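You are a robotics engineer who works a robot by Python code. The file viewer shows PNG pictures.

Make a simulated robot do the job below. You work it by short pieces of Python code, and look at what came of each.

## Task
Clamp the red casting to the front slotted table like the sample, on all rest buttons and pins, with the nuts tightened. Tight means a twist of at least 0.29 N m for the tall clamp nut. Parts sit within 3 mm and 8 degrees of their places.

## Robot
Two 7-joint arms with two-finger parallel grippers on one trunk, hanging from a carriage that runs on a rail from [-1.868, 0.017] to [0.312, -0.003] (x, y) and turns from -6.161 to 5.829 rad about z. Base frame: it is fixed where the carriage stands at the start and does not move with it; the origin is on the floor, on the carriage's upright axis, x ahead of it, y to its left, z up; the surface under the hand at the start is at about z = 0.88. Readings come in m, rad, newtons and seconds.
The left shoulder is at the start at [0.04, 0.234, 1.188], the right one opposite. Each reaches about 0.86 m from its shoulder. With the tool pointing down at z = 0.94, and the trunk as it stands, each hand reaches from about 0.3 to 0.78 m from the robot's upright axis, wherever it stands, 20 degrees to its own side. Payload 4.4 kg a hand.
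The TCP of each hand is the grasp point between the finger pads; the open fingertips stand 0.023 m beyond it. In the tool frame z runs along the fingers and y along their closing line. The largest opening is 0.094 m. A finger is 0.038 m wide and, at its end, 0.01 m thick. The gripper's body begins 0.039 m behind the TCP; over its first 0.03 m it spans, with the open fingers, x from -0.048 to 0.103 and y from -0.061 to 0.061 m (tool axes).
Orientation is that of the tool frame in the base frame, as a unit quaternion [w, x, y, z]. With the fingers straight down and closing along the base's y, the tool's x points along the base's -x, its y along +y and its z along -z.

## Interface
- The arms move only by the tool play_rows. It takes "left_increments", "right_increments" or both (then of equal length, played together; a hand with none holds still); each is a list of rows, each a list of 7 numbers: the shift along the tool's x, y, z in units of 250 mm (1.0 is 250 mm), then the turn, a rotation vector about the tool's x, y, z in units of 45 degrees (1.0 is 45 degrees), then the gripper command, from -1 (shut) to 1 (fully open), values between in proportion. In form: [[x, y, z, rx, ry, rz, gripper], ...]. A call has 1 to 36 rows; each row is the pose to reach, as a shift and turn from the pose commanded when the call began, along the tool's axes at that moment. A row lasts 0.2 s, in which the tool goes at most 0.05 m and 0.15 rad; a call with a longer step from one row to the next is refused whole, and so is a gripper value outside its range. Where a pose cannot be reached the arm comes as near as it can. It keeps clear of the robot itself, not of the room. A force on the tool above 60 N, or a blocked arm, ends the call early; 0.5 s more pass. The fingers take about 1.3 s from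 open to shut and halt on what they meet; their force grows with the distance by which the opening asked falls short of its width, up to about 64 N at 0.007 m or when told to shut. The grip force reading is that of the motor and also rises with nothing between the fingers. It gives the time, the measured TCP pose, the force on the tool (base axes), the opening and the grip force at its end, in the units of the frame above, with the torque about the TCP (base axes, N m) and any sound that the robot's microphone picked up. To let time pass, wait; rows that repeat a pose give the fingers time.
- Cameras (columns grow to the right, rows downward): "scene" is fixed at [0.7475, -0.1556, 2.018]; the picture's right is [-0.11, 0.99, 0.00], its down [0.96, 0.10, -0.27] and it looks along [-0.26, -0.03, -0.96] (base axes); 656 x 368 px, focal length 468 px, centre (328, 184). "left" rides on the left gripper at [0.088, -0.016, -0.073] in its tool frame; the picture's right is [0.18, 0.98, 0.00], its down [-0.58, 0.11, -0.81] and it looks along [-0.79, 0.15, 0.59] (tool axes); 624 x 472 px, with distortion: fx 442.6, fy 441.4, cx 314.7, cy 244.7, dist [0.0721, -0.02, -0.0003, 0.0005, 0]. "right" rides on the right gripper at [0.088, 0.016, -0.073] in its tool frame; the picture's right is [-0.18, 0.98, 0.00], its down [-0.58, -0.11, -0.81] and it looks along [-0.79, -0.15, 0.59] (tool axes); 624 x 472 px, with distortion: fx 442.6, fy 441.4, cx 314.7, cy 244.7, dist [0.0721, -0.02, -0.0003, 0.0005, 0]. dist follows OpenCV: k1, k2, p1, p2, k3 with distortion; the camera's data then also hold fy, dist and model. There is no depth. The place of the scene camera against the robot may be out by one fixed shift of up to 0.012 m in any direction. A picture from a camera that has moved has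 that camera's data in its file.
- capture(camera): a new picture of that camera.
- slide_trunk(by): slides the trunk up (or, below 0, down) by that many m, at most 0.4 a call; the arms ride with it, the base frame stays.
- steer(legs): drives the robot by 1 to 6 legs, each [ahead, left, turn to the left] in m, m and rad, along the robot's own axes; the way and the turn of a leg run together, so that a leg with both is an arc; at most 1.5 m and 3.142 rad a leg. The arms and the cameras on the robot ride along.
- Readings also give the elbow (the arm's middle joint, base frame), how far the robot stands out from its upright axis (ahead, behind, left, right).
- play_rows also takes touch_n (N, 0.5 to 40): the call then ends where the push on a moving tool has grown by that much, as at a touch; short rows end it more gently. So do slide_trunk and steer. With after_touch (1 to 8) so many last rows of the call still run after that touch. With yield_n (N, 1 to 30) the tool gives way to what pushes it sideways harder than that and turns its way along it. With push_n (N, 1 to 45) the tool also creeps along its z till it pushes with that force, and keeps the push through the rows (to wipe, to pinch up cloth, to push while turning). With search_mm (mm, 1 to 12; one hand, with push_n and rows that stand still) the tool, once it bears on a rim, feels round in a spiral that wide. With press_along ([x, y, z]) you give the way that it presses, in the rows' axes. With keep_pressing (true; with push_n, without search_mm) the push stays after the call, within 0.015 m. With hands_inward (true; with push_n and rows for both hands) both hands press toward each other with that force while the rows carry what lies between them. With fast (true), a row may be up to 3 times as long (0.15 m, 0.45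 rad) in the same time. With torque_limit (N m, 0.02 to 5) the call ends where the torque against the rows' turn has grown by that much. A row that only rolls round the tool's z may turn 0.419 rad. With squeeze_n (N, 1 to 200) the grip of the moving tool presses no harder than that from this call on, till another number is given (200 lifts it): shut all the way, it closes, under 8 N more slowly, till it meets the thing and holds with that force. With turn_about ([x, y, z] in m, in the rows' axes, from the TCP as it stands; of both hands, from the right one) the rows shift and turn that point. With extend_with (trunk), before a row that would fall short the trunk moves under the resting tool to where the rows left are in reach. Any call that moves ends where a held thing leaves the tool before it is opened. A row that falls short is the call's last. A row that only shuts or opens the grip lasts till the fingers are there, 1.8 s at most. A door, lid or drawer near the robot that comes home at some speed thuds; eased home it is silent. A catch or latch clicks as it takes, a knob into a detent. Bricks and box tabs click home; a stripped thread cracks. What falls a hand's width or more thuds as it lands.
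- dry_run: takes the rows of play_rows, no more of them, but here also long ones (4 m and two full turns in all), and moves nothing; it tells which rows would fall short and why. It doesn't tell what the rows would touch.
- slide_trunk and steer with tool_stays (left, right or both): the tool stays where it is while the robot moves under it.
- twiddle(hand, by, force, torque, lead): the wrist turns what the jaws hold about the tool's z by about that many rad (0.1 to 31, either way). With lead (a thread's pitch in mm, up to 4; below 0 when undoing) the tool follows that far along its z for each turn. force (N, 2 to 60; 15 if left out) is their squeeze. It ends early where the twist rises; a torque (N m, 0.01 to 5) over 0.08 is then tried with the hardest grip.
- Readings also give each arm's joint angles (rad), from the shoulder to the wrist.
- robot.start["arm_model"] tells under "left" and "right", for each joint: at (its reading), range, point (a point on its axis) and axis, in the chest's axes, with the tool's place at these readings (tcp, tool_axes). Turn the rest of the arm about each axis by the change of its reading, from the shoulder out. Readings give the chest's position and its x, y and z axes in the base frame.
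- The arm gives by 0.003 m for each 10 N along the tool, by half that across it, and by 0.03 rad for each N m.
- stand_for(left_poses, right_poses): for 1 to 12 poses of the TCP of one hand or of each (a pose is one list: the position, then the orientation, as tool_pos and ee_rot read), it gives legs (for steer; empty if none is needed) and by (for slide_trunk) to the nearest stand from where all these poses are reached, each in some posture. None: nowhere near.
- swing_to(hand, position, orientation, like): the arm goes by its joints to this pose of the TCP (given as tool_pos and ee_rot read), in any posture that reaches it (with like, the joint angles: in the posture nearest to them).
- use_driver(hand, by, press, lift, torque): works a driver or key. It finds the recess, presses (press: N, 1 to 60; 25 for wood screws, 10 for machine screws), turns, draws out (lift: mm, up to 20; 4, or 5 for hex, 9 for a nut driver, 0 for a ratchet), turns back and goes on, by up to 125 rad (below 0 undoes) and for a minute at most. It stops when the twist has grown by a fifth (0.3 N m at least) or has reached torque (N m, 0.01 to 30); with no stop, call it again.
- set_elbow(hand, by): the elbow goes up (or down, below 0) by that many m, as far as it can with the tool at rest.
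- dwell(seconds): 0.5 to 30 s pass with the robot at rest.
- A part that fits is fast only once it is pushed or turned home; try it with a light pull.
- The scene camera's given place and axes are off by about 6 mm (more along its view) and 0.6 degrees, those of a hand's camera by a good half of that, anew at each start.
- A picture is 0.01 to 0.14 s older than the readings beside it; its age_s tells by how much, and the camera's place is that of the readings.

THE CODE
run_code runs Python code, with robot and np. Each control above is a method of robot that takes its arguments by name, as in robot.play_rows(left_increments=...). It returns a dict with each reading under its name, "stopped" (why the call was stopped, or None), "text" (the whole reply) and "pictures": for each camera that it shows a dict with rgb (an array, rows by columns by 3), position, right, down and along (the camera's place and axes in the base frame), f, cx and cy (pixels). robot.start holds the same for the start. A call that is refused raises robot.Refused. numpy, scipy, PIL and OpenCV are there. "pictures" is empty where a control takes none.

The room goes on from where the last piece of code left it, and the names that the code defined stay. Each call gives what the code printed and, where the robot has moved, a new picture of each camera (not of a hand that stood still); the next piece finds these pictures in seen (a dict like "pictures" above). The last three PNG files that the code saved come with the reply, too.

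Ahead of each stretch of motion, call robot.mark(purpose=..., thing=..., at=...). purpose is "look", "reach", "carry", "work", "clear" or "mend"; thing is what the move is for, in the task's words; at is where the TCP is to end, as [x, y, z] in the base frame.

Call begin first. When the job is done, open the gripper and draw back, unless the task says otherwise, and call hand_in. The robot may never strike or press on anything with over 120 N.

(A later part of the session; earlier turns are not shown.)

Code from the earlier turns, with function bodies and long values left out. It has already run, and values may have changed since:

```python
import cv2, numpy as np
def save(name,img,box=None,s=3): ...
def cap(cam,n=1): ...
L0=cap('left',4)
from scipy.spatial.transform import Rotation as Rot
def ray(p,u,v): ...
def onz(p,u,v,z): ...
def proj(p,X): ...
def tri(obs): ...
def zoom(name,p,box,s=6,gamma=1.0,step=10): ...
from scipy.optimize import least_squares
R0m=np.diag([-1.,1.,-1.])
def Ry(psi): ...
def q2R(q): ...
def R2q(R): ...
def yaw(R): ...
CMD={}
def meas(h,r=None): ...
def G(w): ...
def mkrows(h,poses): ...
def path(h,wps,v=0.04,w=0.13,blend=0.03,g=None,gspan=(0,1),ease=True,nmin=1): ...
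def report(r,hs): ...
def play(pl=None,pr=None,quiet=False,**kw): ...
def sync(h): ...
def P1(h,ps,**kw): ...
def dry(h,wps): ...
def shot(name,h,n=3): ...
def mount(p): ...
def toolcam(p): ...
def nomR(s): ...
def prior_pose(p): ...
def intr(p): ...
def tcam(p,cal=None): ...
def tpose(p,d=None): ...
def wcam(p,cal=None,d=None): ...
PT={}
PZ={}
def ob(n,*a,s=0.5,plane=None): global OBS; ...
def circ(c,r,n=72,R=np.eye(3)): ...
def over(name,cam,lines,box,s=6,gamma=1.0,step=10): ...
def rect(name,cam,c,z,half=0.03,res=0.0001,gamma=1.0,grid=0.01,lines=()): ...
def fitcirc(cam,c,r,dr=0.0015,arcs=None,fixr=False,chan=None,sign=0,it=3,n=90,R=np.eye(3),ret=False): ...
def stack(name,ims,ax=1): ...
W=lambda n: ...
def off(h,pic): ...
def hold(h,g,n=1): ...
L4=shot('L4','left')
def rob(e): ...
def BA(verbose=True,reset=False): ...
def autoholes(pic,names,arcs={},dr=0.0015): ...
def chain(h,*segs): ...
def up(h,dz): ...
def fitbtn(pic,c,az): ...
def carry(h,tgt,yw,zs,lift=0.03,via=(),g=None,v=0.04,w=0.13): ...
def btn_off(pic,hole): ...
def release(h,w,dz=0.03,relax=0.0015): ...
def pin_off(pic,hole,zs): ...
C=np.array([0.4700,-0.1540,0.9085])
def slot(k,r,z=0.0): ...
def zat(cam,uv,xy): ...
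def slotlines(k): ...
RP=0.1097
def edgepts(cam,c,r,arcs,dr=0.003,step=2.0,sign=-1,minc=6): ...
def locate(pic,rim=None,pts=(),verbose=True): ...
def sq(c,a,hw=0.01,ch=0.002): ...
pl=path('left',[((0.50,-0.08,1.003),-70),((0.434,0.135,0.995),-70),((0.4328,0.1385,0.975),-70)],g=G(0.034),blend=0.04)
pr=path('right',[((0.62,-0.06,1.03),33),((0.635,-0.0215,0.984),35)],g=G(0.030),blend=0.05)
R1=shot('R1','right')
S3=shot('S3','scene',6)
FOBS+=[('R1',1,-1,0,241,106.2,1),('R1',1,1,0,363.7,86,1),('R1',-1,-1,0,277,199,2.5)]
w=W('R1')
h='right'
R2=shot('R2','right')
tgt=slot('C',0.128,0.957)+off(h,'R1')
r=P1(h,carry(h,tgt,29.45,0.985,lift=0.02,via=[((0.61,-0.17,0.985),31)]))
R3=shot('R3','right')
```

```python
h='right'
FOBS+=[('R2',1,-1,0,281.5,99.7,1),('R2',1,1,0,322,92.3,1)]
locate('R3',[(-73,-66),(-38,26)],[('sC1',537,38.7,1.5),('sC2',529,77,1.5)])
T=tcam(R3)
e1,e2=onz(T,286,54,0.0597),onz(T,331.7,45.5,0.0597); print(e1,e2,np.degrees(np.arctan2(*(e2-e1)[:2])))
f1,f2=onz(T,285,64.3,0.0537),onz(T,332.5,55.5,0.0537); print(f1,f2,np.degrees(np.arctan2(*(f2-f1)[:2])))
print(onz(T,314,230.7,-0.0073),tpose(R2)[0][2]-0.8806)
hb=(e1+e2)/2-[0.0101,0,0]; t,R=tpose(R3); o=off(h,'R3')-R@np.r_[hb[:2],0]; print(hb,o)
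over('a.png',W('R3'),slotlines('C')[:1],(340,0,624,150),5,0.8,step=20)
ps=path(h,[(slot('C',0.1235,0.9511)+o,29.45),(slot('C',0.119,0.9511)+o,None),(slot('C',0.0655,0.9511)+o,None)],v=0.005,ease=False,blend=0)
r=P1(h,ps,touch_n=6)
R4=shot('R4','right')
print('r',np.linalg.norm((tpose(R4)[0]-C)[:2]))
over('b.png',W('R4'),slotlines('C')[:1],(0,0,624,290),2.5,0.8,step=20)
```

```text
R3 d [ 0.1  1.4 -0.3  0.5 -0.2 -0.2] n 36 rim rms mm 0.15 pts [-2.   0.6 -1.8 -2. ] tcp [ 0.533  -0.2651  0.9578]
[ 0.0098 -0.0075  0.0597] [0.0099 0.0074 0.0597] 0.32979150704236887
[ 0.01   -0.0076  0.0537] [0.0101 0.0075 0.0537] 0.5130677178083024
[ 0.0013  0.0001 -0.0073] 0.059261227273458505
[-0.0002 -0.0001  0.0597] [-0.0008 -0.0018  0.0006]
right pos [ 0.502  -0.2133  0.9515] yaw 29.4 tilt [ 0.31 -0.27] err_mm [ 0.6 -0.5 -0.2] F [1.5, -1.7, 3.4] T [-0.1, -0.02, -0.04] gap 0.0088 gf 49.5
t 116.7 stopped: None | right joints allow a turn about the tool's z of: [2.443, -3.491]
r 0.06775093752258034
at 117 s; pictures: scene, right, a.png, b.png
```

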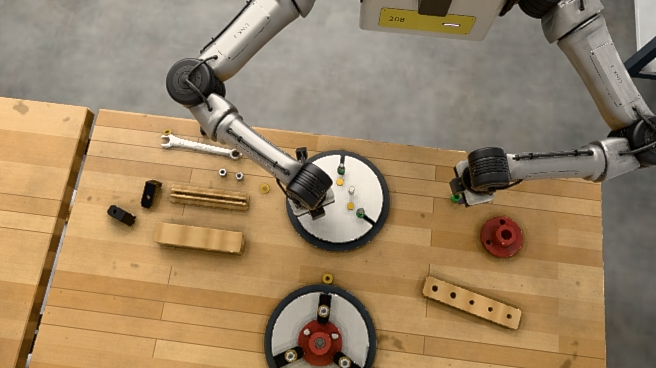

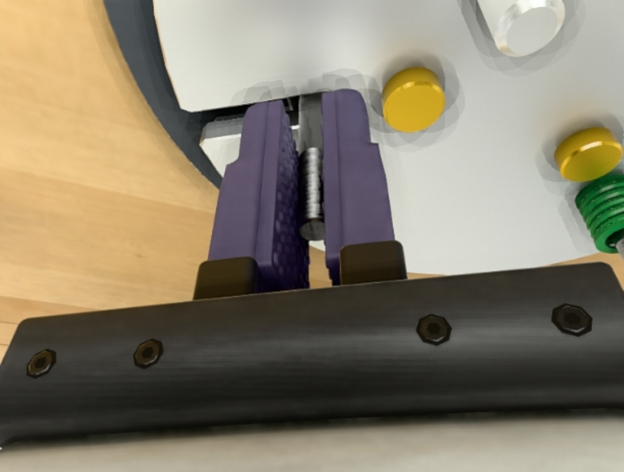

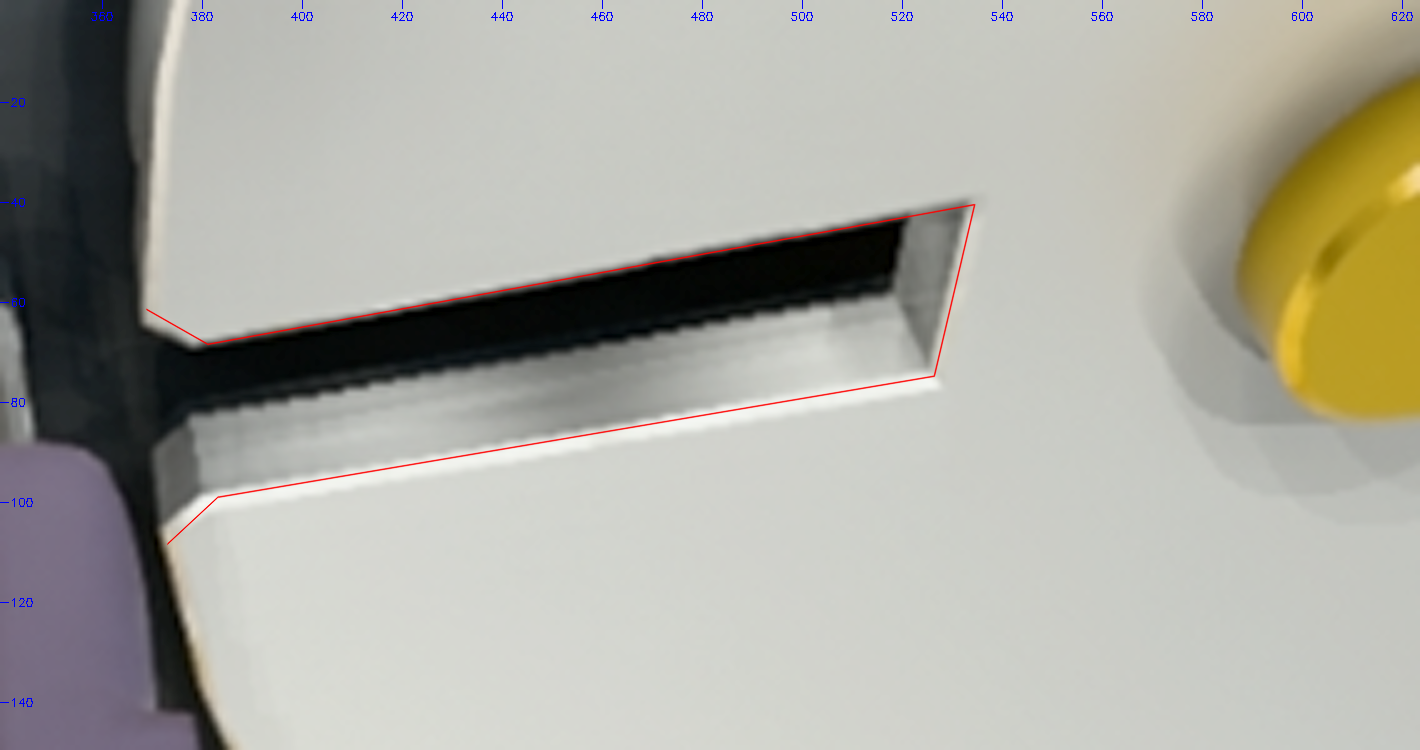

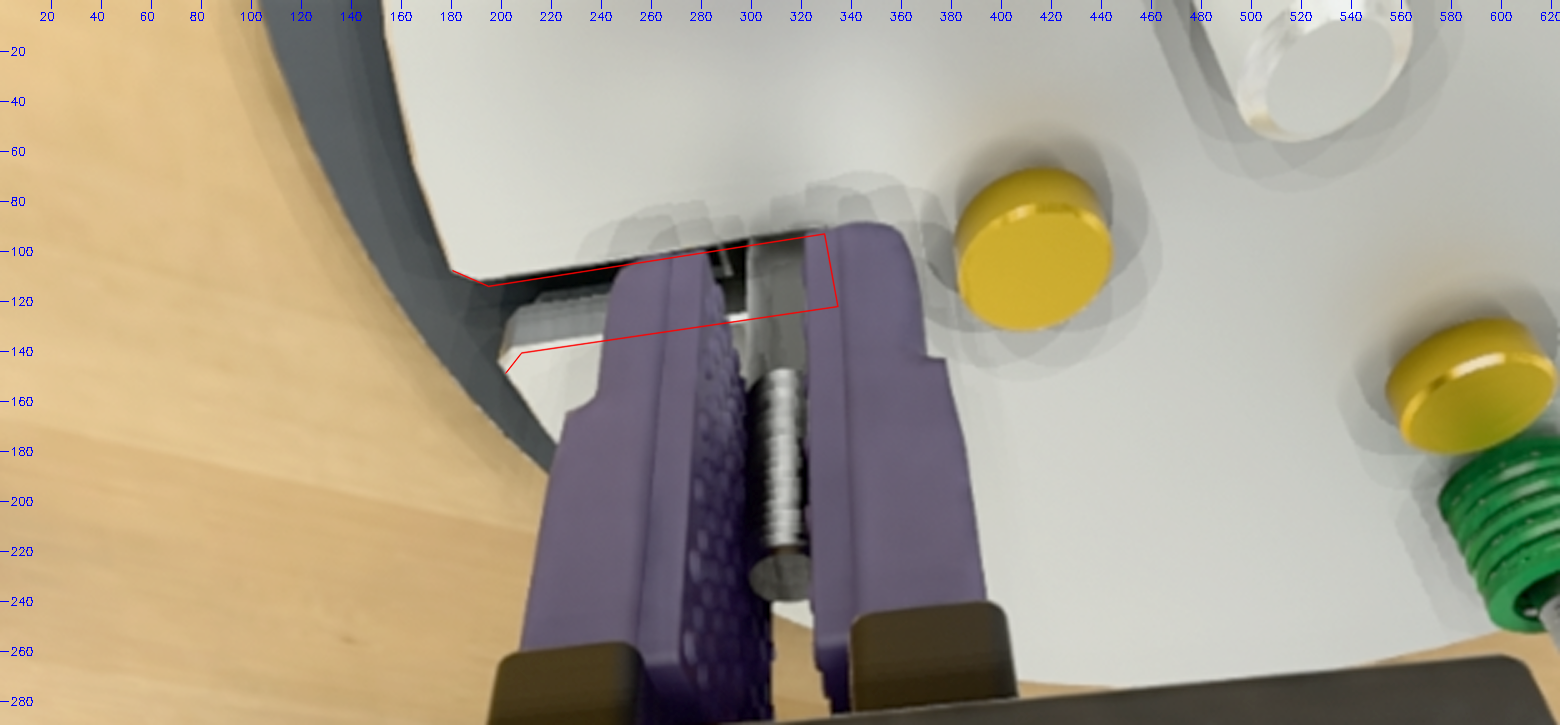

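```python
locate('R4',[(-88,-66),(-55,-45),(12,22)]); print('r',np.linalg.norm((tpose(R4)[0]-C)[:2]))
ws=W('S3'); w0=W('L0')
print('nose corner',tri([(ws,332.3,356.5),(w0,157.5,240)]))
for nm,uv in(('heel top a',(213,252.7)),('heel top b',(201.7,261.5)),('nose1',(157.5,240)),('nose2',(164,234.5)),('chamf',(175,235)),('chamf b',(162,246))): print(nm,[onz(w0,*uv,z) for z in(0.936,0.939)])
print('hub',[fitcirc(ws,[0.809,-0.157,z],0.024,dr=0.004,chan=[1,0,0],sign=-1) for z in(0.95,0.96)])
print('flange',fitcirc(ws,[0.809,-0.157,0.929],0.048,dr=0.004,chan=[0,1,0],sign=1,arcs=[(-40,40),(85,155),(205,275)]))
rect('a.png',ws,(0.80,-0.157),0.938,0.11,0.0002,0.7)
zoom('b.png',L0,(510,0,624,90),9,0.8)
rect('c.png',ws,(0.52,0.253),0.893,0.06,0.00015,0.7)
```

```text
R4 d [-0.1  0.3  0.3  0.3 -0.1 -0. ] n 17 rim rms mm 0.52 pts [] tcp [ 0.5027 -0.213   0.9516]
r 0.0674416484457813
nose corner (array([ 0.8349, -0.1268,  0.9438]), [array([-0.4, -0.2]), array([0.8, 0.2])])
heel top a [array([ 0.8617, -0.061 ,  0.936 ]), array([ 0.8573, -0.0606,  0.939 ])]
heel top b [array([ 0.886 , -0.0761,  0.936 ]), array([ 0.8814, -0.0756,  0.939 ])]
nose1 [array([ 0.8457, -0.1303,  0.936 ]), array([ 0.8415, -0.1293,  0.939 ])]
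nose2 [array([ 0.8322, -0.1212,  0.936 ]), array([ 0.8281, -0.1203,  0.939 ])]
chamf [array([ 0.8308, -0.1078,  0.936 ]), array([ 0.8267, -0.107 ,  0.939 ])]
chamf b [array([ 0.8583, -0.1259,  0.936 ]), array([ 0.8539, -0.1249,  0.939 ])]
hub [(array([ 0.8099, -0.1571,  0.95  ]), np.float64(0.023972933916785243), np.float64(0.000337128289343876)), (array([ 0.8093, -0.1571,  0.96  ]), np.float64(0.023749882988129512), np.float64(0.0003340405535666221))]
flange (array([ 0.8098, -0.1571,  0.929 ]), np.float64(0.04925120151540019), np.float64(0.00021155280147189606))
at 117 s; pictures: a.png, b.png, c.png
```

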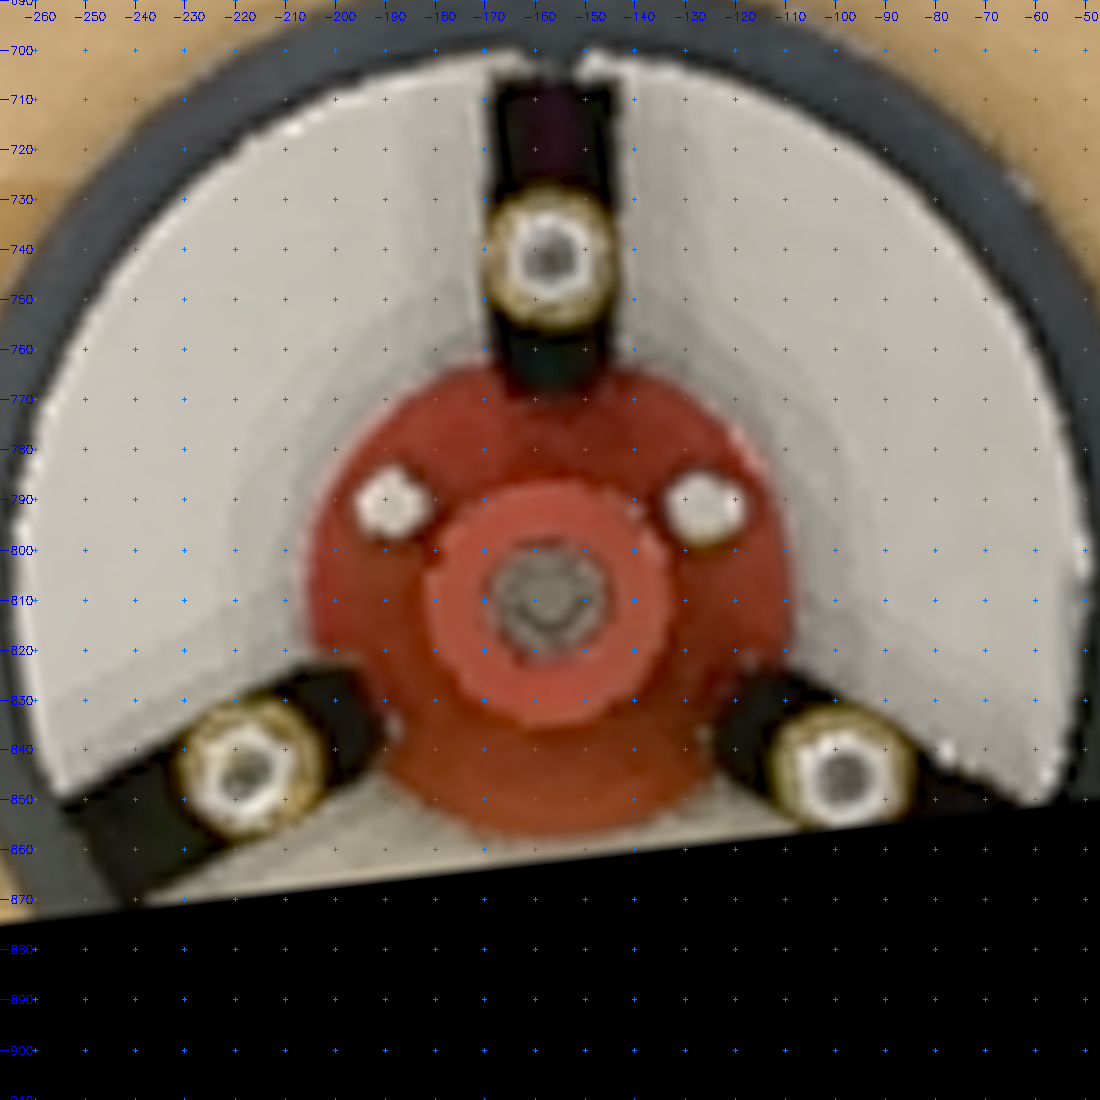

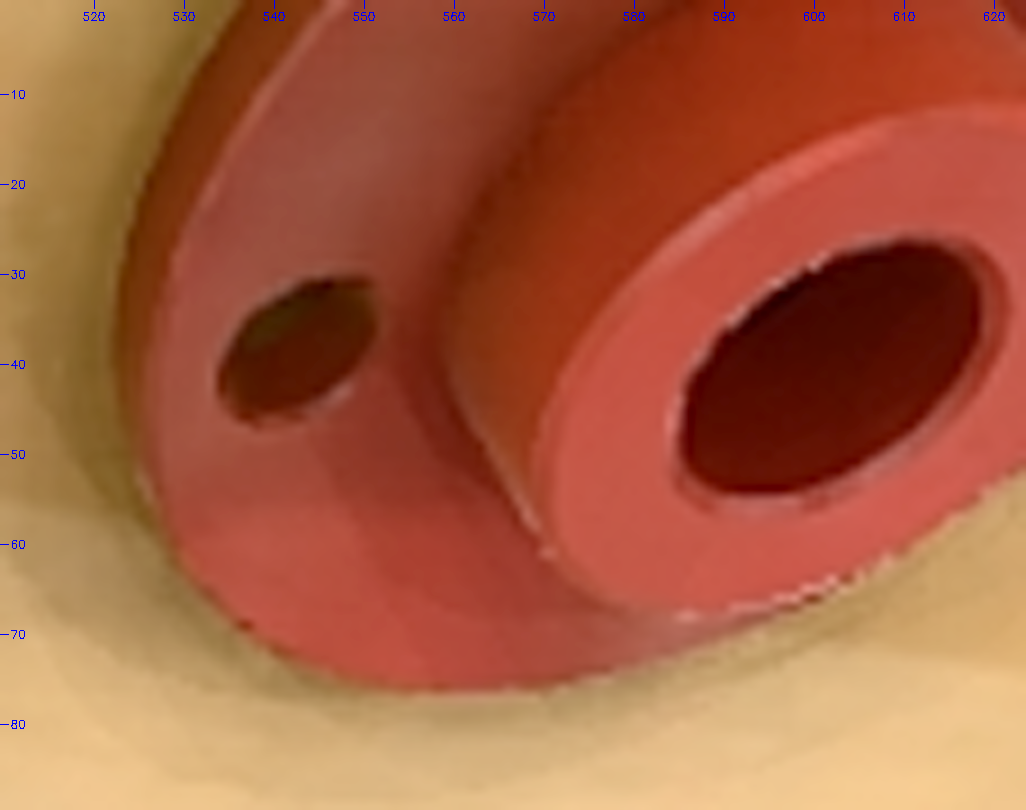

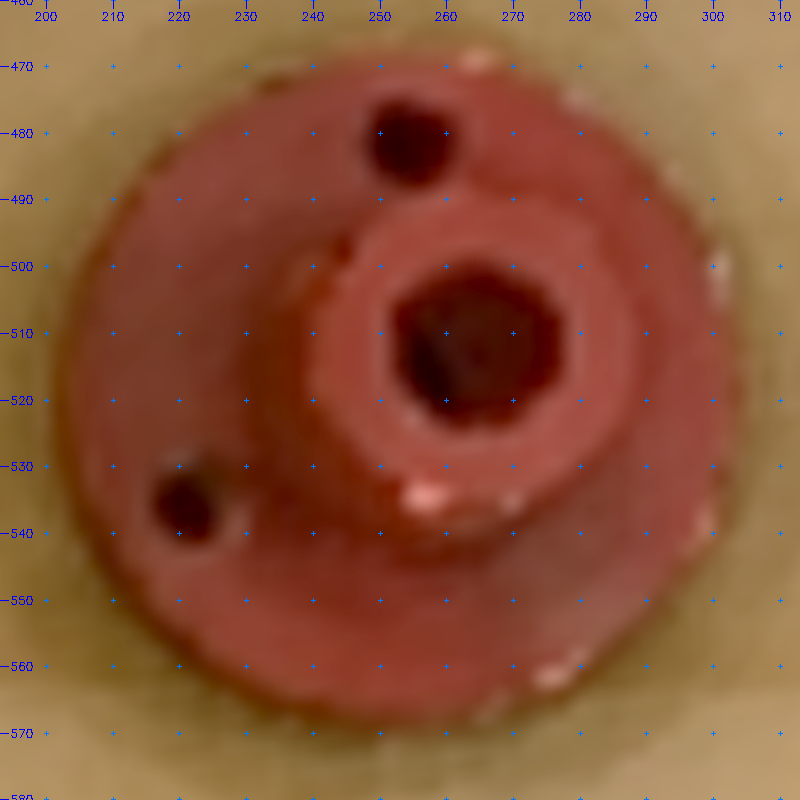

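```python
# clamp frame: origin hole centre on strap top, x to the nose, y to its left, z up
DN=['Ln','Lh','Wd','T','Lc','Wn','H','Hl']
DIM=dict(Ln=.027,Lh=.037,Wd=.0125,T=.010,Lc=.019,Wn=.0065,H=.0205,Hl=.010)
def cpt(n,D):
    s=1 if n[-1]=='L' else -1; k=n[:-1]
    return np.array({'ht':(-D['Lh'],s*D['Wd'],0),'hm':(-D['Lh'],s*D['Wd'],-D['T']),'hb':(-D['Lh'],s*D['Wd'],-D['T']-D['H']),'hi':(-D['Lh']+D['Hl'],s*D['Wd'],-D['T']-D['H']),'hj':(-D['Lh']+D['Hl'],s*D['Wd'],-D['T']),
      'ct':(D['Lc'],s*D['Wd'],0),'cb':(D['Lc'],s*D['Wd'],-D['T']),'nt':(D['Ln'],s*D['Wn'],0),'nb':(D['Ln'],s*D['Wn'],-D['T']),'o':(0,0,0)}[k])
def clines(p,R,D=None):
    D=D or DIM; f=lambda ns: np.array([p+R@cpt(n,D) for n in ns.split()])
    return [f('htL ctL ntL ntR ctR htR htL'),f('htL hbL hiL hjL cbL nbL nbR cbR hjR hiR hbR htR'),f('hbL hbR'),circ(p,0.0058,R=R)]
def Rc(yw,tilt,roll=0): return Rot.from_euler('ZYX',[yw,tilt,roll],degrees=True).as_matrix()
CO={1:[('R0','htR',25.3,13.5),('R0','htL',69.5,18.5),('R0','ctR',68,64),('R0','ntR',79.5,71),('R0','ntL',102,72.5),('R0','ctL',102.5,66),('R0','oL',74,52),('R0','hmL',70,3),('S3','oL',147.5,196.3),('S3','htR',145.3,181.5),('S3','htL',155.5,183.5),('S3','ntR',143.3,207),('S3','ntL',148.5,207.7)],
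    2:[('R0','htR',63.5,119.5),('R0','htL',72,145),('R0','ntL',6.5,108.5),('R0','ctL',17.5,117.5),('R0','ctR',5.5,90.5),('R0','oL',29.5,113.5),('R0','hmR',73.5,113),('R0','hbR',92.5,101.5),('R0','hbL',98.5,125),('R0','hiR',82.5,96),('R0','cbR',16.5,85.5),('S3','oL',114.3,211),('S3','htL',119.7,221.3),('S3','htR',124.7,212.5)]}
CP={1:np.array([0.51,-0.62,0.90,-5,22]),2:np.array([0.555,-0.69,0.90,-150,22])}
def fitclamps(verbose=True):
    ks=list(CO); x0=np.r_[[DIM[k] for k in DN],np.concatenate([CP[k] for k in ks])]; D0=dict(Ln=.027,Lh=.037,Wd=.0125,T=.010,Lc=.019,Wn=.0065,H=.0205,Hl=.010)
    cams={n:W(n) for k in ks for n,*_ in CO[k]}
    def f(x,det=False):
        D=dict(zip(DN,x[:8])); res=[(D[k]-D0[k])/0.002 for k in DN]; out=[]
        for i,k in enumerate(ks):
            q=x[8+5*i:13+5*i]; R=Rc(q[3],q[4]); res.append(((q[:3]+R@cpt('nbL',D))[2]-PZ['table'])/0.0004)
            for n,pn,u,v in CO[k]:
                e=proj(cams[n],q[:3]+R@cpt(pn,D))-(u,v); res+=list(rob(e/(0.8 if n[0]!='S' else 1.0))); out.append((k,n,pn,np.round(e,1).tolist()))
        return out if det else np.array(res)
    s=least_squares(f,x0,x_scale=np.r_[[.001]*8,[.001,.001,.001,1,1]*len(ks)])
    DIM.update(zip(DN,s.x[:8]))
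    for i,k in enumerate(ks): CP[k]=s.x[8+5*i:13+5*i]
    if verbose: print({k:round(float(v)*1000,1) for k,v in DIM.items()},CP,[o for o in f(s.x,True) if np.abs(o[3]).max()>1.3])
fitclamps()
L=sum([clines(CP[k][:3],Rc(*CP[k][3:])) for k in CP],[])
stack('a.png',[over(None,W('R0'),L,(0,0,130,160),6,0.55),over(None,W('S3'),L,(100,170,175,235),12,0.55)])
T=tcam(L4)
def onx(cam,u,v,x):
    o,d=ray(cam,u,v); return o+d*(x-o[0])/d[0]
for uv in((292.3,91.3),(252,95),(244.5,138),(236,141),(226,180),(218.5,234),(287,250),(209,240),(205,272)): print(uv,onx(T,*uv,0.019))
```

```text
{'Ln': 27.8, 'Lh': 38.3, 'Wd': 13.3, 'T': 11.1, 'Lc': 18.3, 'Wn': 8.6, 'H': 21.1, 'Hl': 9.8} {1: array([  0.5225,  -0.6243,   0.9031, -15.0619,  26.7116]), 2: array([   0.5677,   -0.6966,    0.9026, -110.5072,   25.5165])} [(1, 'S3', 'oL', [-2.3, 0.3]), (1, 'S3', 'htL', [-1.6, 0.7]), (1, 'S3', 'ntR', [-4.0, -1.4]), (1, 'S3', 'ntL', [-3.0, 0.4]), (2, 'S3', 'oL', [-2.2, 0.2]), (2, 'S3', 'htL', [-1.7, -0.2])]
(292.3, 91.3) [ 0.019 -0.009  0.023]
(252, 95) [ 0.019  -0.0191  0.0187]
(244.5, 138) [ 0.019  -0.0195  0.0025]
(236, 141) [ 0.019  -0.0213  0.0011]
(226, 180) [ 0.019  -0.0221 -0.0113]
(218.5, 234) [ 0.019  -0.0219 -0.0257]
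(287, 250) [ 0.019  -0.0086 -0.0278]
(209, 240) [ 0.019  -0.0235 -0.0274]
(205, 272) [ 0.019  -0.0232 -0.0346]
at 117 s; pictures: a.png
```

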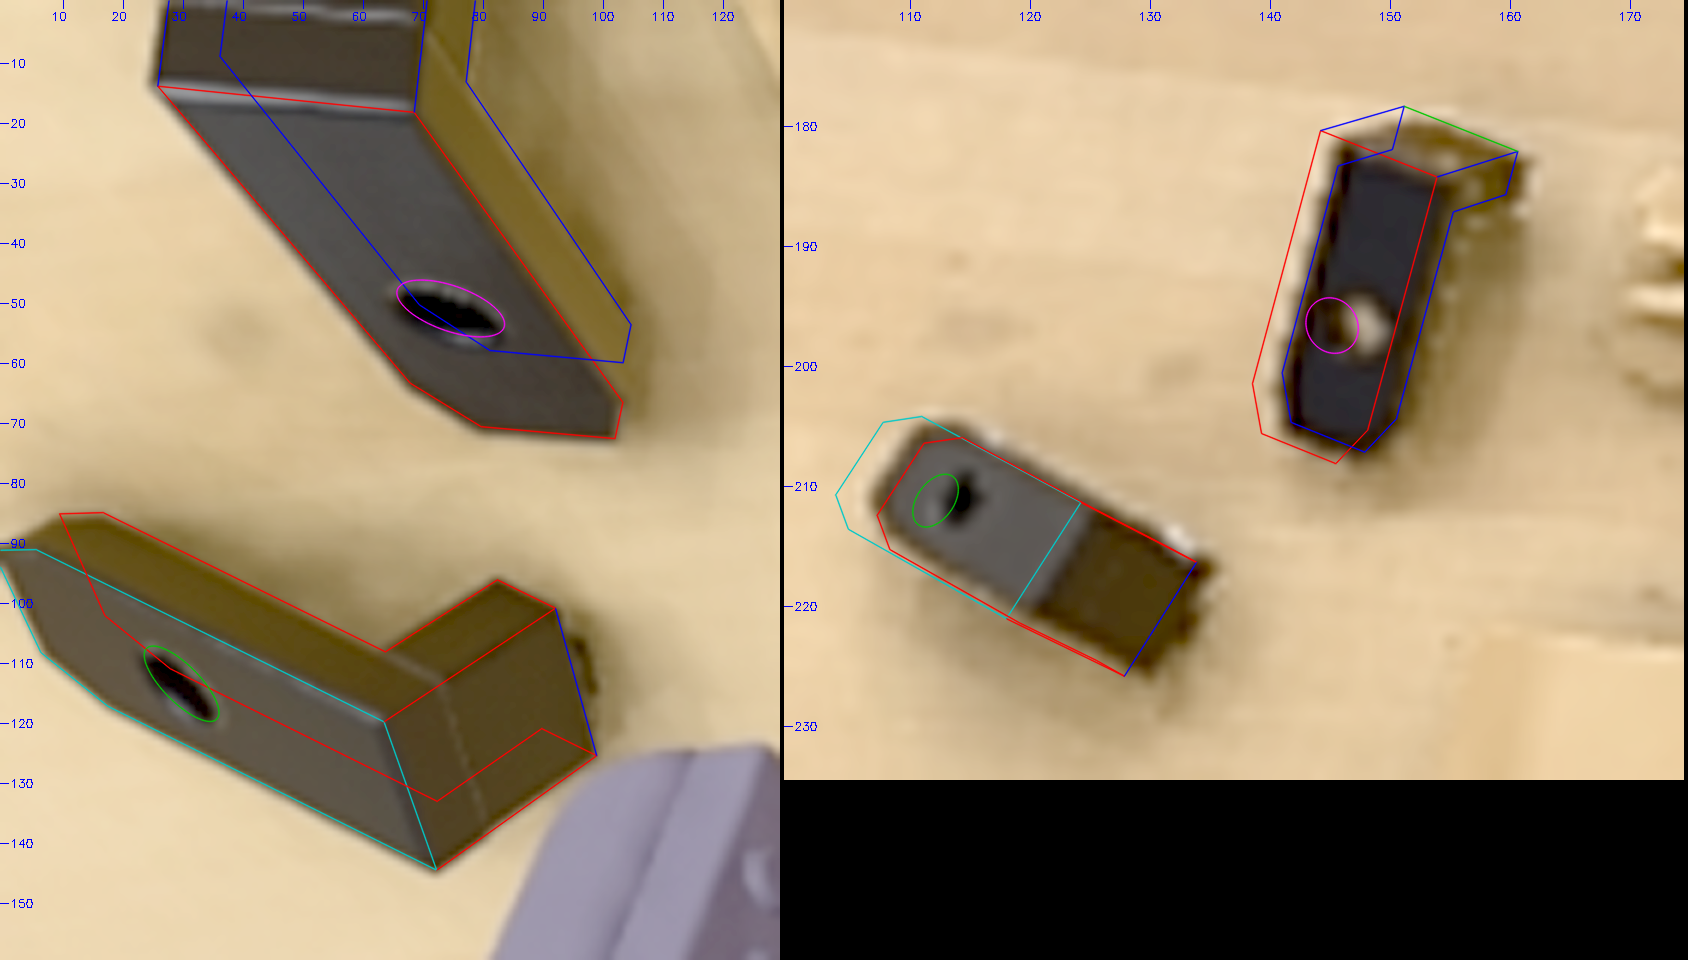

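```python
FL=np.diag([1.,-1.,-1.])
def cgrip(k,flip=False,back=0.0,lean=0.0,l=-0.012,zz=0.009):
    q=CP[k]; R=Rc(*q[3:]); Rt=Rc(q[3],q[4]-lean)@(FL if flip else R0m)
    return q[:3]+R@np.array([l,0,zz])-back*Rt[:,2],Rt
for k,fl,ln in((1,0,0),(1,0,13),(2,1,0),(2,1,13),(2,1,26),(2,0,0)):
    print(k,fl,ln,end=': '); dry('right',[((0.5,-0.4,1.0),20),cgrip(k,fl,0.05,ln),cgrip(k,fl,0,ln)])
def pose7(p,R): return [*map(float,p),*map(float,R2q(R))]
poses=[pose7(*cgrip(1)),pose7(*cgrip(1,0,0.05)),pose7(*cgrip(2,1)),pose7(*cgrip(2,1,0.05)),pose7(slot('B',0.08,0.95),Ry(59.45)),pose7(slot('B',0.08,1.02),Ry(59.45)),pose7(slot('A',0.08,1.02),Ry(0))]
r=robot.stand_for(right_poses=poses); print({k:v for k,v in r.items() if k!='pictures'})
```

```text
1 0 0: right hand would fall short: row 2 (row 2: the arm is stretched; short by 0.005 m and 0.017 rad; another posture of the arm reaches the last pose; with extend_with the robot looks for a place from which the rows are in reach)
1 0 13: every row is in reach
2 1 0: right hand would fall short: row 2, 3 (row 2: the arm is stretched; short by 0.037 m and 0.105 rad; no clear posture reaches the last pose from here; with extend_with the robot looks for a place from which the rows are in reach)
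2 1 13: right hand would fall short: row 2, 3 (row 2: the arm is stretched; short by 0.018 m and 0.052 rad; no clear posture reaches the last pose from here; it does with the tool turned by [-0.175, -0.471, -0.122] rad about the base axes; with extend_with the robot looks for a place from which the rows are in reach)
2 1 26: right hand would fall short: row 3 (row 3: the arm is stretched; short by 0.028 m and 0.0 rad; the last pose is in reach with the trunk moved by -0.05 m; with extend_with the robot looks for a place from which the rows are in reach)
2 0 0: right hand would fall short: row 2, 3 (row 2: the arm is stretched; short by 0.054 m and 0.367 rad; no clear posture reaches the last pose from here; with extend_with the robot looks for a place from which the rows are in reach)
{'stopped': None, 'text': 'legs: [[0.1591, -0.0015, 0.0]]\nby: -0.2', 'legs': [[0.1591, -0.0015, 0.0]], 'by': -0.2}
at 117 s; pictures: scene
```

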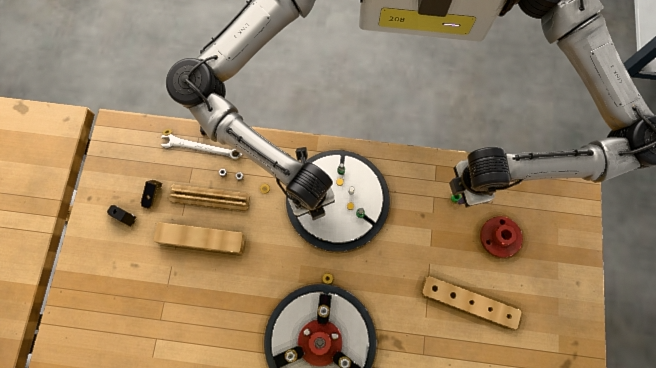

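```python
s1=fitcirc(W('L34'),[0.4328,0.1385,0.9012],0.007,chan=[0,1,0],sign=1,dr=0.003); print(s1)
h='right'
robot.mark(purpose='clear',thing='third T-bolt',at=list(slot('C',0.0675,0.99)))
u=slot('C',1)-slot('C',0)
P1(h,chain(h,lambda:[(CMD[h]['p']+0.0007*u+[0,0,0.0005],CMD[h]['R'],G(0.024))],lambda:path(h,[(up(h,0.04),None)],v=0.022,ease=False)),quiet=True)
robot.mark(purpose='reach',thing='third spring (left hand), first clamp (right hand)',at=[0.433,0.1385,0.913])
pr=path('right',[((0.495,-0.25,1.005),25),((0.425,-0.605,1.0),-15)],g=G(0.06),blend=0.04)
tgt=np.r_[s1[0][:2],0.913]+off('left','L34')
pl=path('left',[(tgt,None)],v=0.008)
r=play(pl,pr)
r=play(hold('left',-1),None,squeeze_n=25)
L35=shot('L35','left'); R5=shot('R5','right')
T=tcam(L35); zs=tpose(L35)[0][2]-0.9012
c=fitcirc(T,[0,0,0.0115],0.007,chan=[0,1,0],sign=1,arcs=[(-80,80),(130,230)]); print(zs,c)
L=sum([clines(CP[k][:3],Rc(*CP[k][3:])) for k in CP],[])
over('a.png',W('R5'),L,(100,60,500,290),4,0.6,step=20)
```

```text
(array([0.433 , 0.1386, 0.9012]), np.float64(0.006956873326275044), np.float64(3.0009838420475953e-05))
left pos [0.4314 0.1386 0.9128] yaw -70.4 tilt [-0.03  0.16] err_mm [-0.6  0.3  0.6] F [0.4, -0.3, 0.3] T [0.03, -0.02, 0.0] gap 0.0337 gf 0.0
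right pos [ 0.4272 -0.6049  0.9976] yaw -14.9 tilt [0. 0.] err_mm [ 2.2  0.1 -2.4] F [-0.8, -0.1, 0.6] T [-0.02, -0.01, -0.02] gap 0.0601 gf 0.0
t 121.0 stopped: None | left joints allow a turn about the tool's z of: [3.142, -2.967] / right joints allow a turn about the tool's z of: [2.618, -3.316]
left pos [0.4316 0.1387 0.9128] yaw -70.4 tilt [-0.03  0.16] err_mm [-0.4  0.4  0.6] F [-0.6, -0.1, 0.3] T [0.0, -0.01, 0.01] gap 0.0187 gf 23.2
t 122.4 stopped: None | left joints allow a turn about the tool's z of: [3.142, -2.967]
0.01169517649425278 (array([ 0.0004, -0.0002,  0.0115]), np.float64(0.006952762546705649), np.float64(3.7752027674075976e-05))
at 122 s; pictures: scene, right, left, a.png
```

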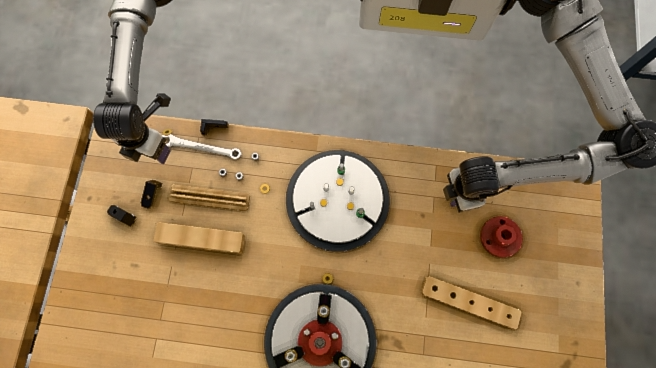

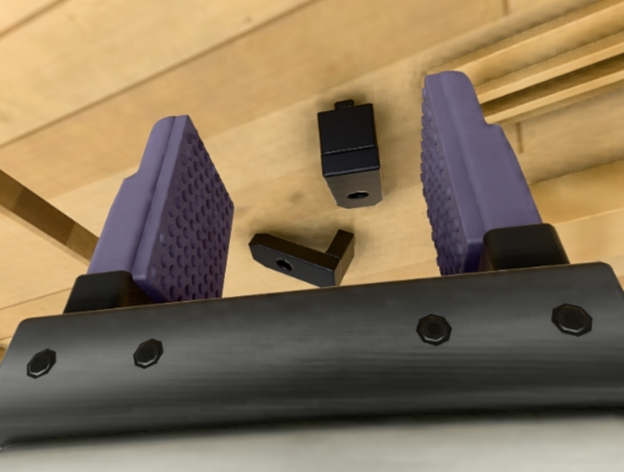

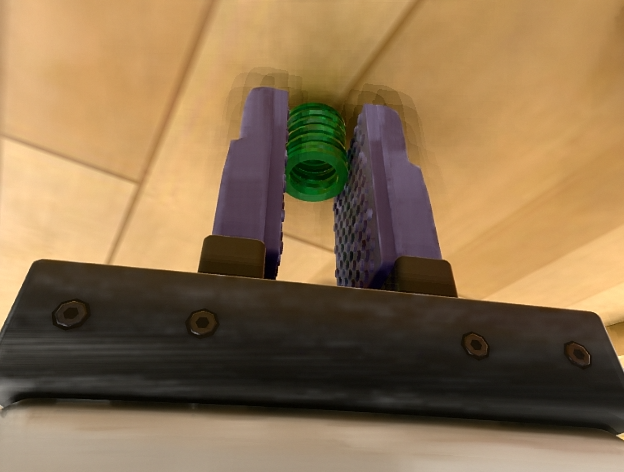

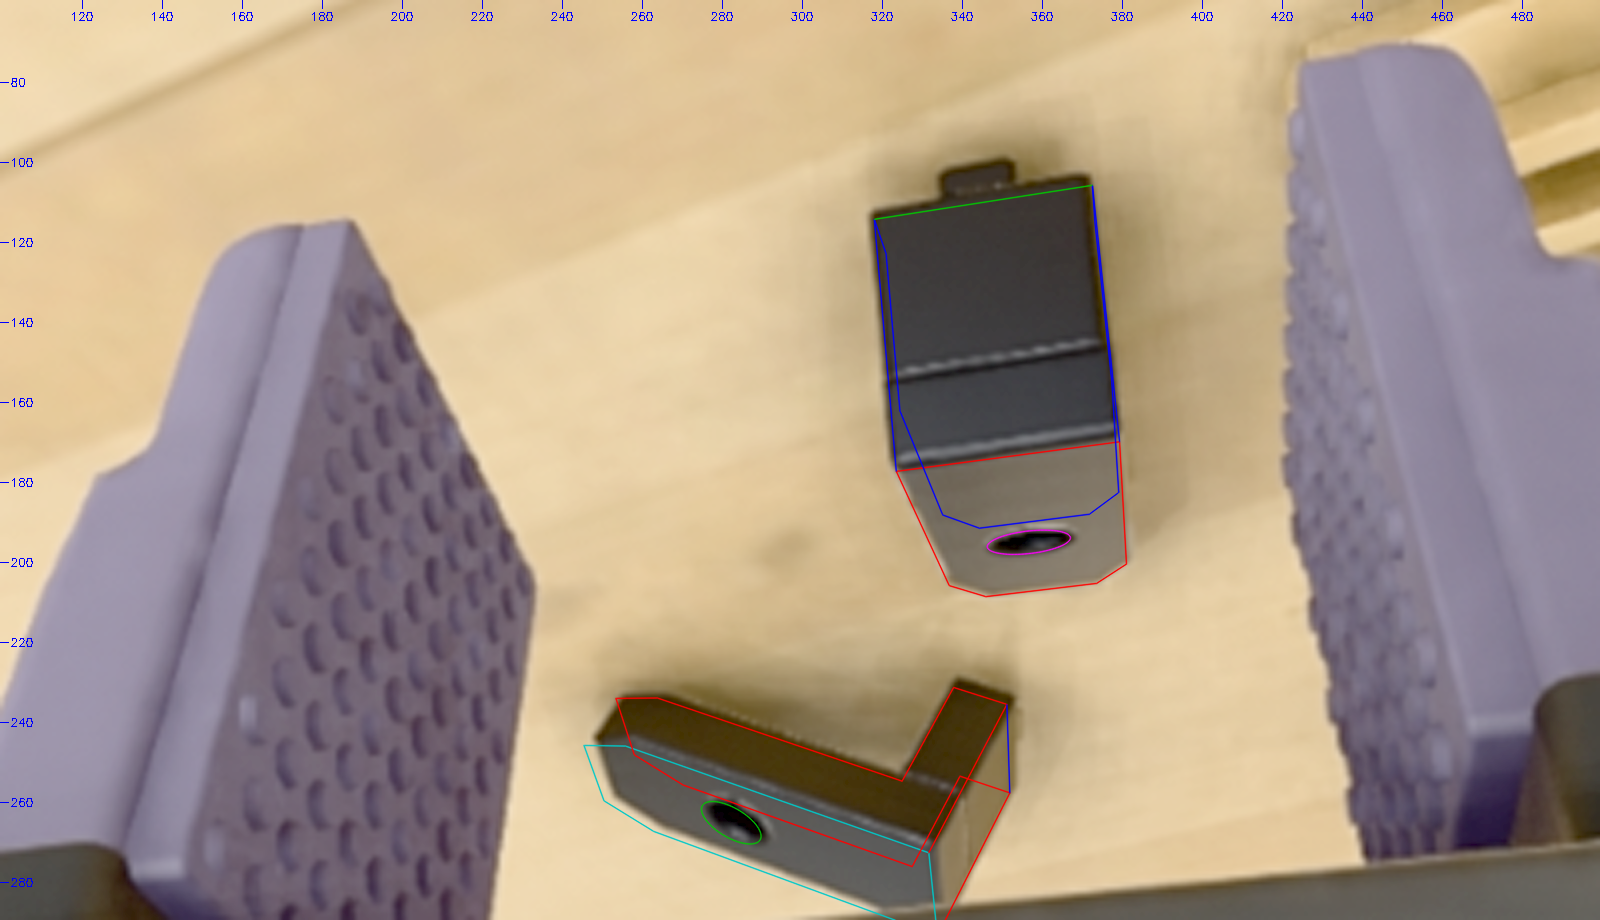

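```python
h='left'; sp_t=np.r_[c[0][:2],0]
tgt=slot('C',0.0674,1.002)-Ry(-70)@sp_t+np.array([0.0005,-0.0008,-0.0003])
ps=carry(h,tgt,-70,1.008,lift=0.02)
d=robot.dry_run(left_increments=mkrows(h,ps+[(tgt-[0,0,0.064],Ry(-70),-1)])); print(d['text'])
if 'every row' in d['text']:
    robot.mark(purpose='carry',thing='third spring',at=list(slot('C',0.0672,0.941)))
    r=play(ps)
    L36=shot('L36','left')
    for a in range(-180,180,15): print(a,np.round(proj(W('L36'),C+RP*np.array([np.cos(np.radians(a)),np.sin(np.radians(a)),0]))),end='; ')
    over('b.png',W('L36'),[circ(slot('C',0.0672,0.9575),0.0042),circ(C,RP,200)],(250,0,400,220),5,0.8,step=10)
```

```text
every row is in reach
left pos [ 0.5048 -0.2149  1.0019] yaw -70.4 tilt [-0.03  0.16] err_mm [ 0.9 -1.1  0.2] F [-0.4, -0.5, 0.3] T [0.01, 0.02, 0.02] gap 0.0187 gf 22.4
t 125.6 stopped: None | left joints allow a turn about the tool's z of: [2.967, -2.967]
-180 [ -52. -370.]; -165 [-183. -427.]; -150 [-126. -261.]; -135 [ -39. -119.]; -120 [ 43. -21.]; -105 [118.  43.]; -90 [187.  84.]; -75 [251. 106.]; -60 [314. 114.]; -45 [376. 107.]; -30 [441.  85.]; -15 [510.  45.]; 0 [585. -19.]; 15 [ 668. -116.]; 30 [ 755. -257.]; 45 [ 815. -424.]; 60 [ 696. -384.]; 75 [-237. 1459.]; 90 [-3684. 13378.]; 105 [-8224. 55885.]; 120 [   84. 97653.]; 135 [ 8854. 57635.]; 150 [ 4472. 14090.]; 165 [ 927. 1594.];
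at 126 s; pictures: scene, left, b.png
```

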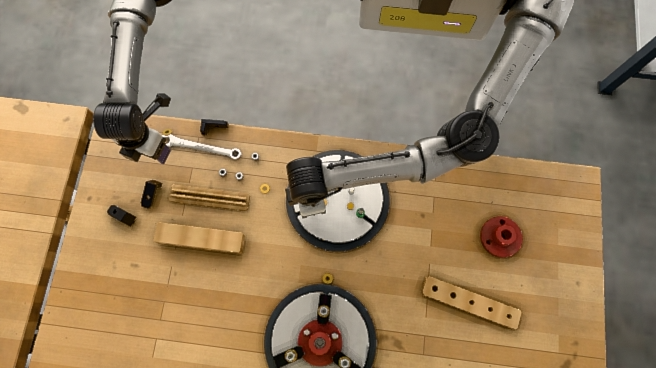

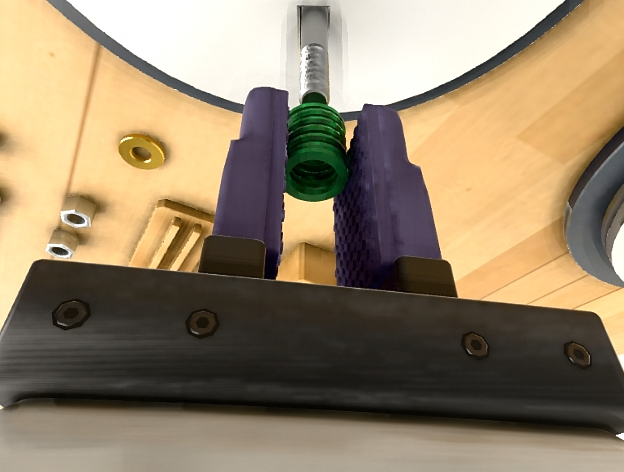

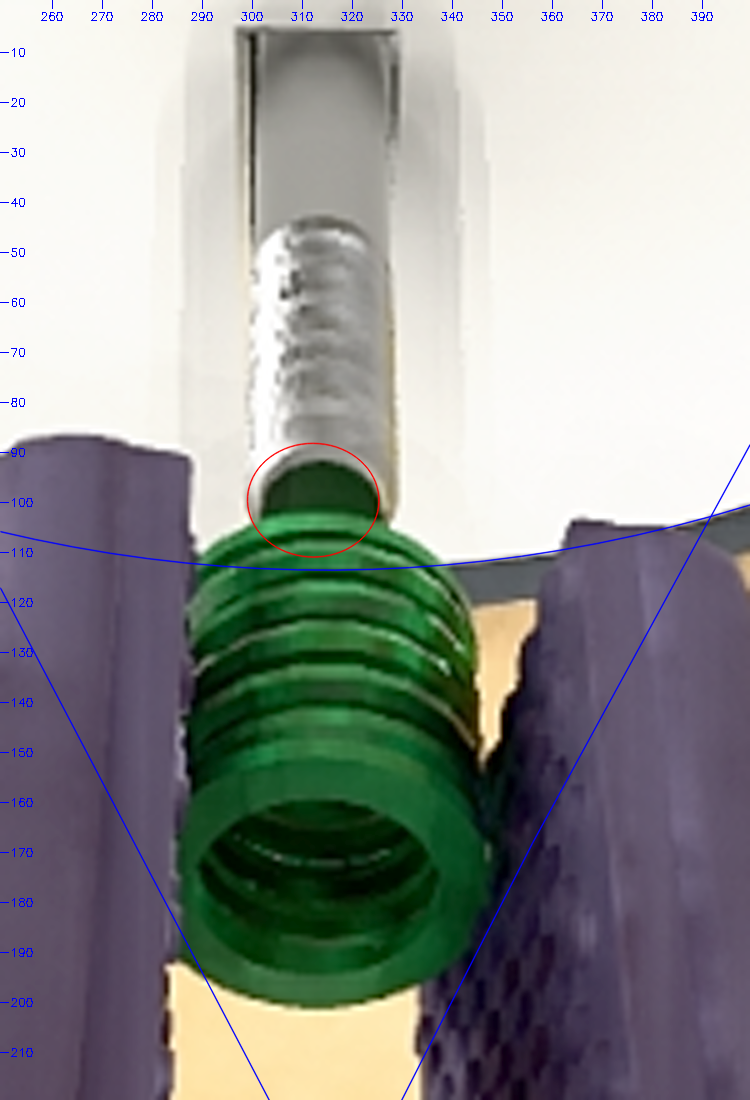

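```python
h='left'
locate('L36',[(-112,-80),(-40,-8)])
w=W('L36'); bt=onz(w,314,101.8,0.9575); print(bt,slot('C',0.0672))
bt=(bt*2+slot('C',0.0672,0.9575))/3
t,R=tpose(L36); tg=bt-R@sp_t+off(h,'L36'); print(tg-CMD[h]['p'])
o=off(h,'L36')[2]
ps=chain(h,lambda:path(h,[(np.r_[tg[:2],0.995+o],None),(np.r_[tg[:2],0.9385+o],None)],v=0.005,ease=False,blend=0))
r=play(ps,touch_n=4)
```

```text
L36 d [-0.1 -0.   0.2  0.   0.1  0. ] n 32 rim rms mm 0.13 pts [] tcp [ 0.5047 -0.2148  1.0015]
[ 0.5039 -0.213   0.9575] [ 0.503  -0.2125  0.    ]
[-0.0008  0.0017 -0.044 ]
left pos [ 0.5048 -0.2128  0.9412] yaw -70.4 tilt [-0.03  0.16] err_mm [ 1.7 -0.7  2.5] F [-0.1, 0.2, 0.3] T [0.02, 0.01, -0.02] gap 0.0187 gf 22.7
t 128.9 stopped: stopped in row 13 (left hand): the force on the tool changed by as much as was asked; the commanded pose now lies on the row's line, as far along as the tool got | left joints allow a turn about the tool's z of: [2.967, -3.142] / stopped in row 13 (left hand): the force on the tool changed by as much as was asked; the commanded pose now lies on the row's line, as far along as the tool got
at 129 s; pictures: scene, left
```

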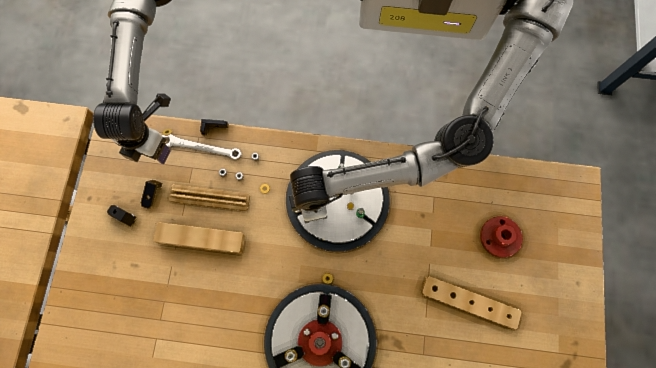

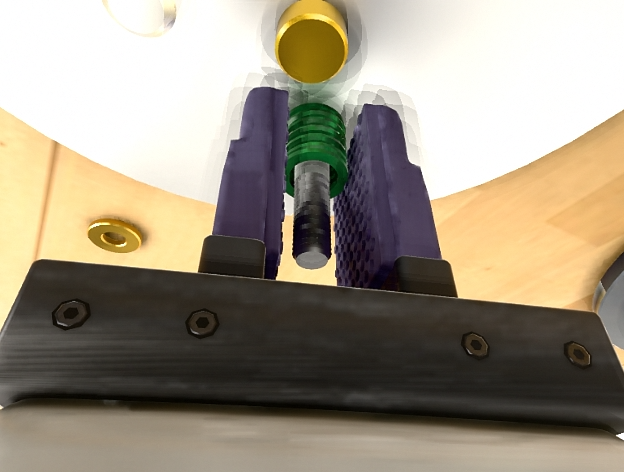

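```python
h='left'
robot.mark(purpose='clear',thing='third spring',at=list(slot('C',0.0675,0.99)))
P1(h,chain(h,lambda:hold(h,G(0.032)),lambda:path(h,[(up(h,0.05),None)],v=0.025,ease=False)),quiet=True)
robot.mark(purpose='reach',thing='red casting',at=[0.518,0.2535,0.92])
r=play(path(h,[((0.505,-0.19,1.005),-68),((0.512,0.24,0.995),-31),((0.512,0.257,0.97),-30.5)],g=G(0.07),blend=0.04))
L37=shot('L37','left'); S4=shot('S4','scene',4)
zoom('a.png',L37,(130,0,500,230),4,0.8,step=20)
rect('b.png',W('L37'),(0.518,0.2535),0.8925,0.06,0.00012,0.8)
zoom('c.png',S4,(285,148,392,253),9,0.9)
```

```text
left pos [0.5088 0.2579 0.969 ] yaw -30.4 tilt [-0.31 -0.27] err_mm [-3.2  0.9 -1. ] F [-0.1, -0.6, 0.4] T [-0.03, -0.01, -0.03] gap 0.0699 gf 0.0
t 133.9 stopped: None | left joints allow a turn about the tool's z of: [3.316, -2.618]
at 134 s; pictures: scene, left, a.png, b.png, c.png
```

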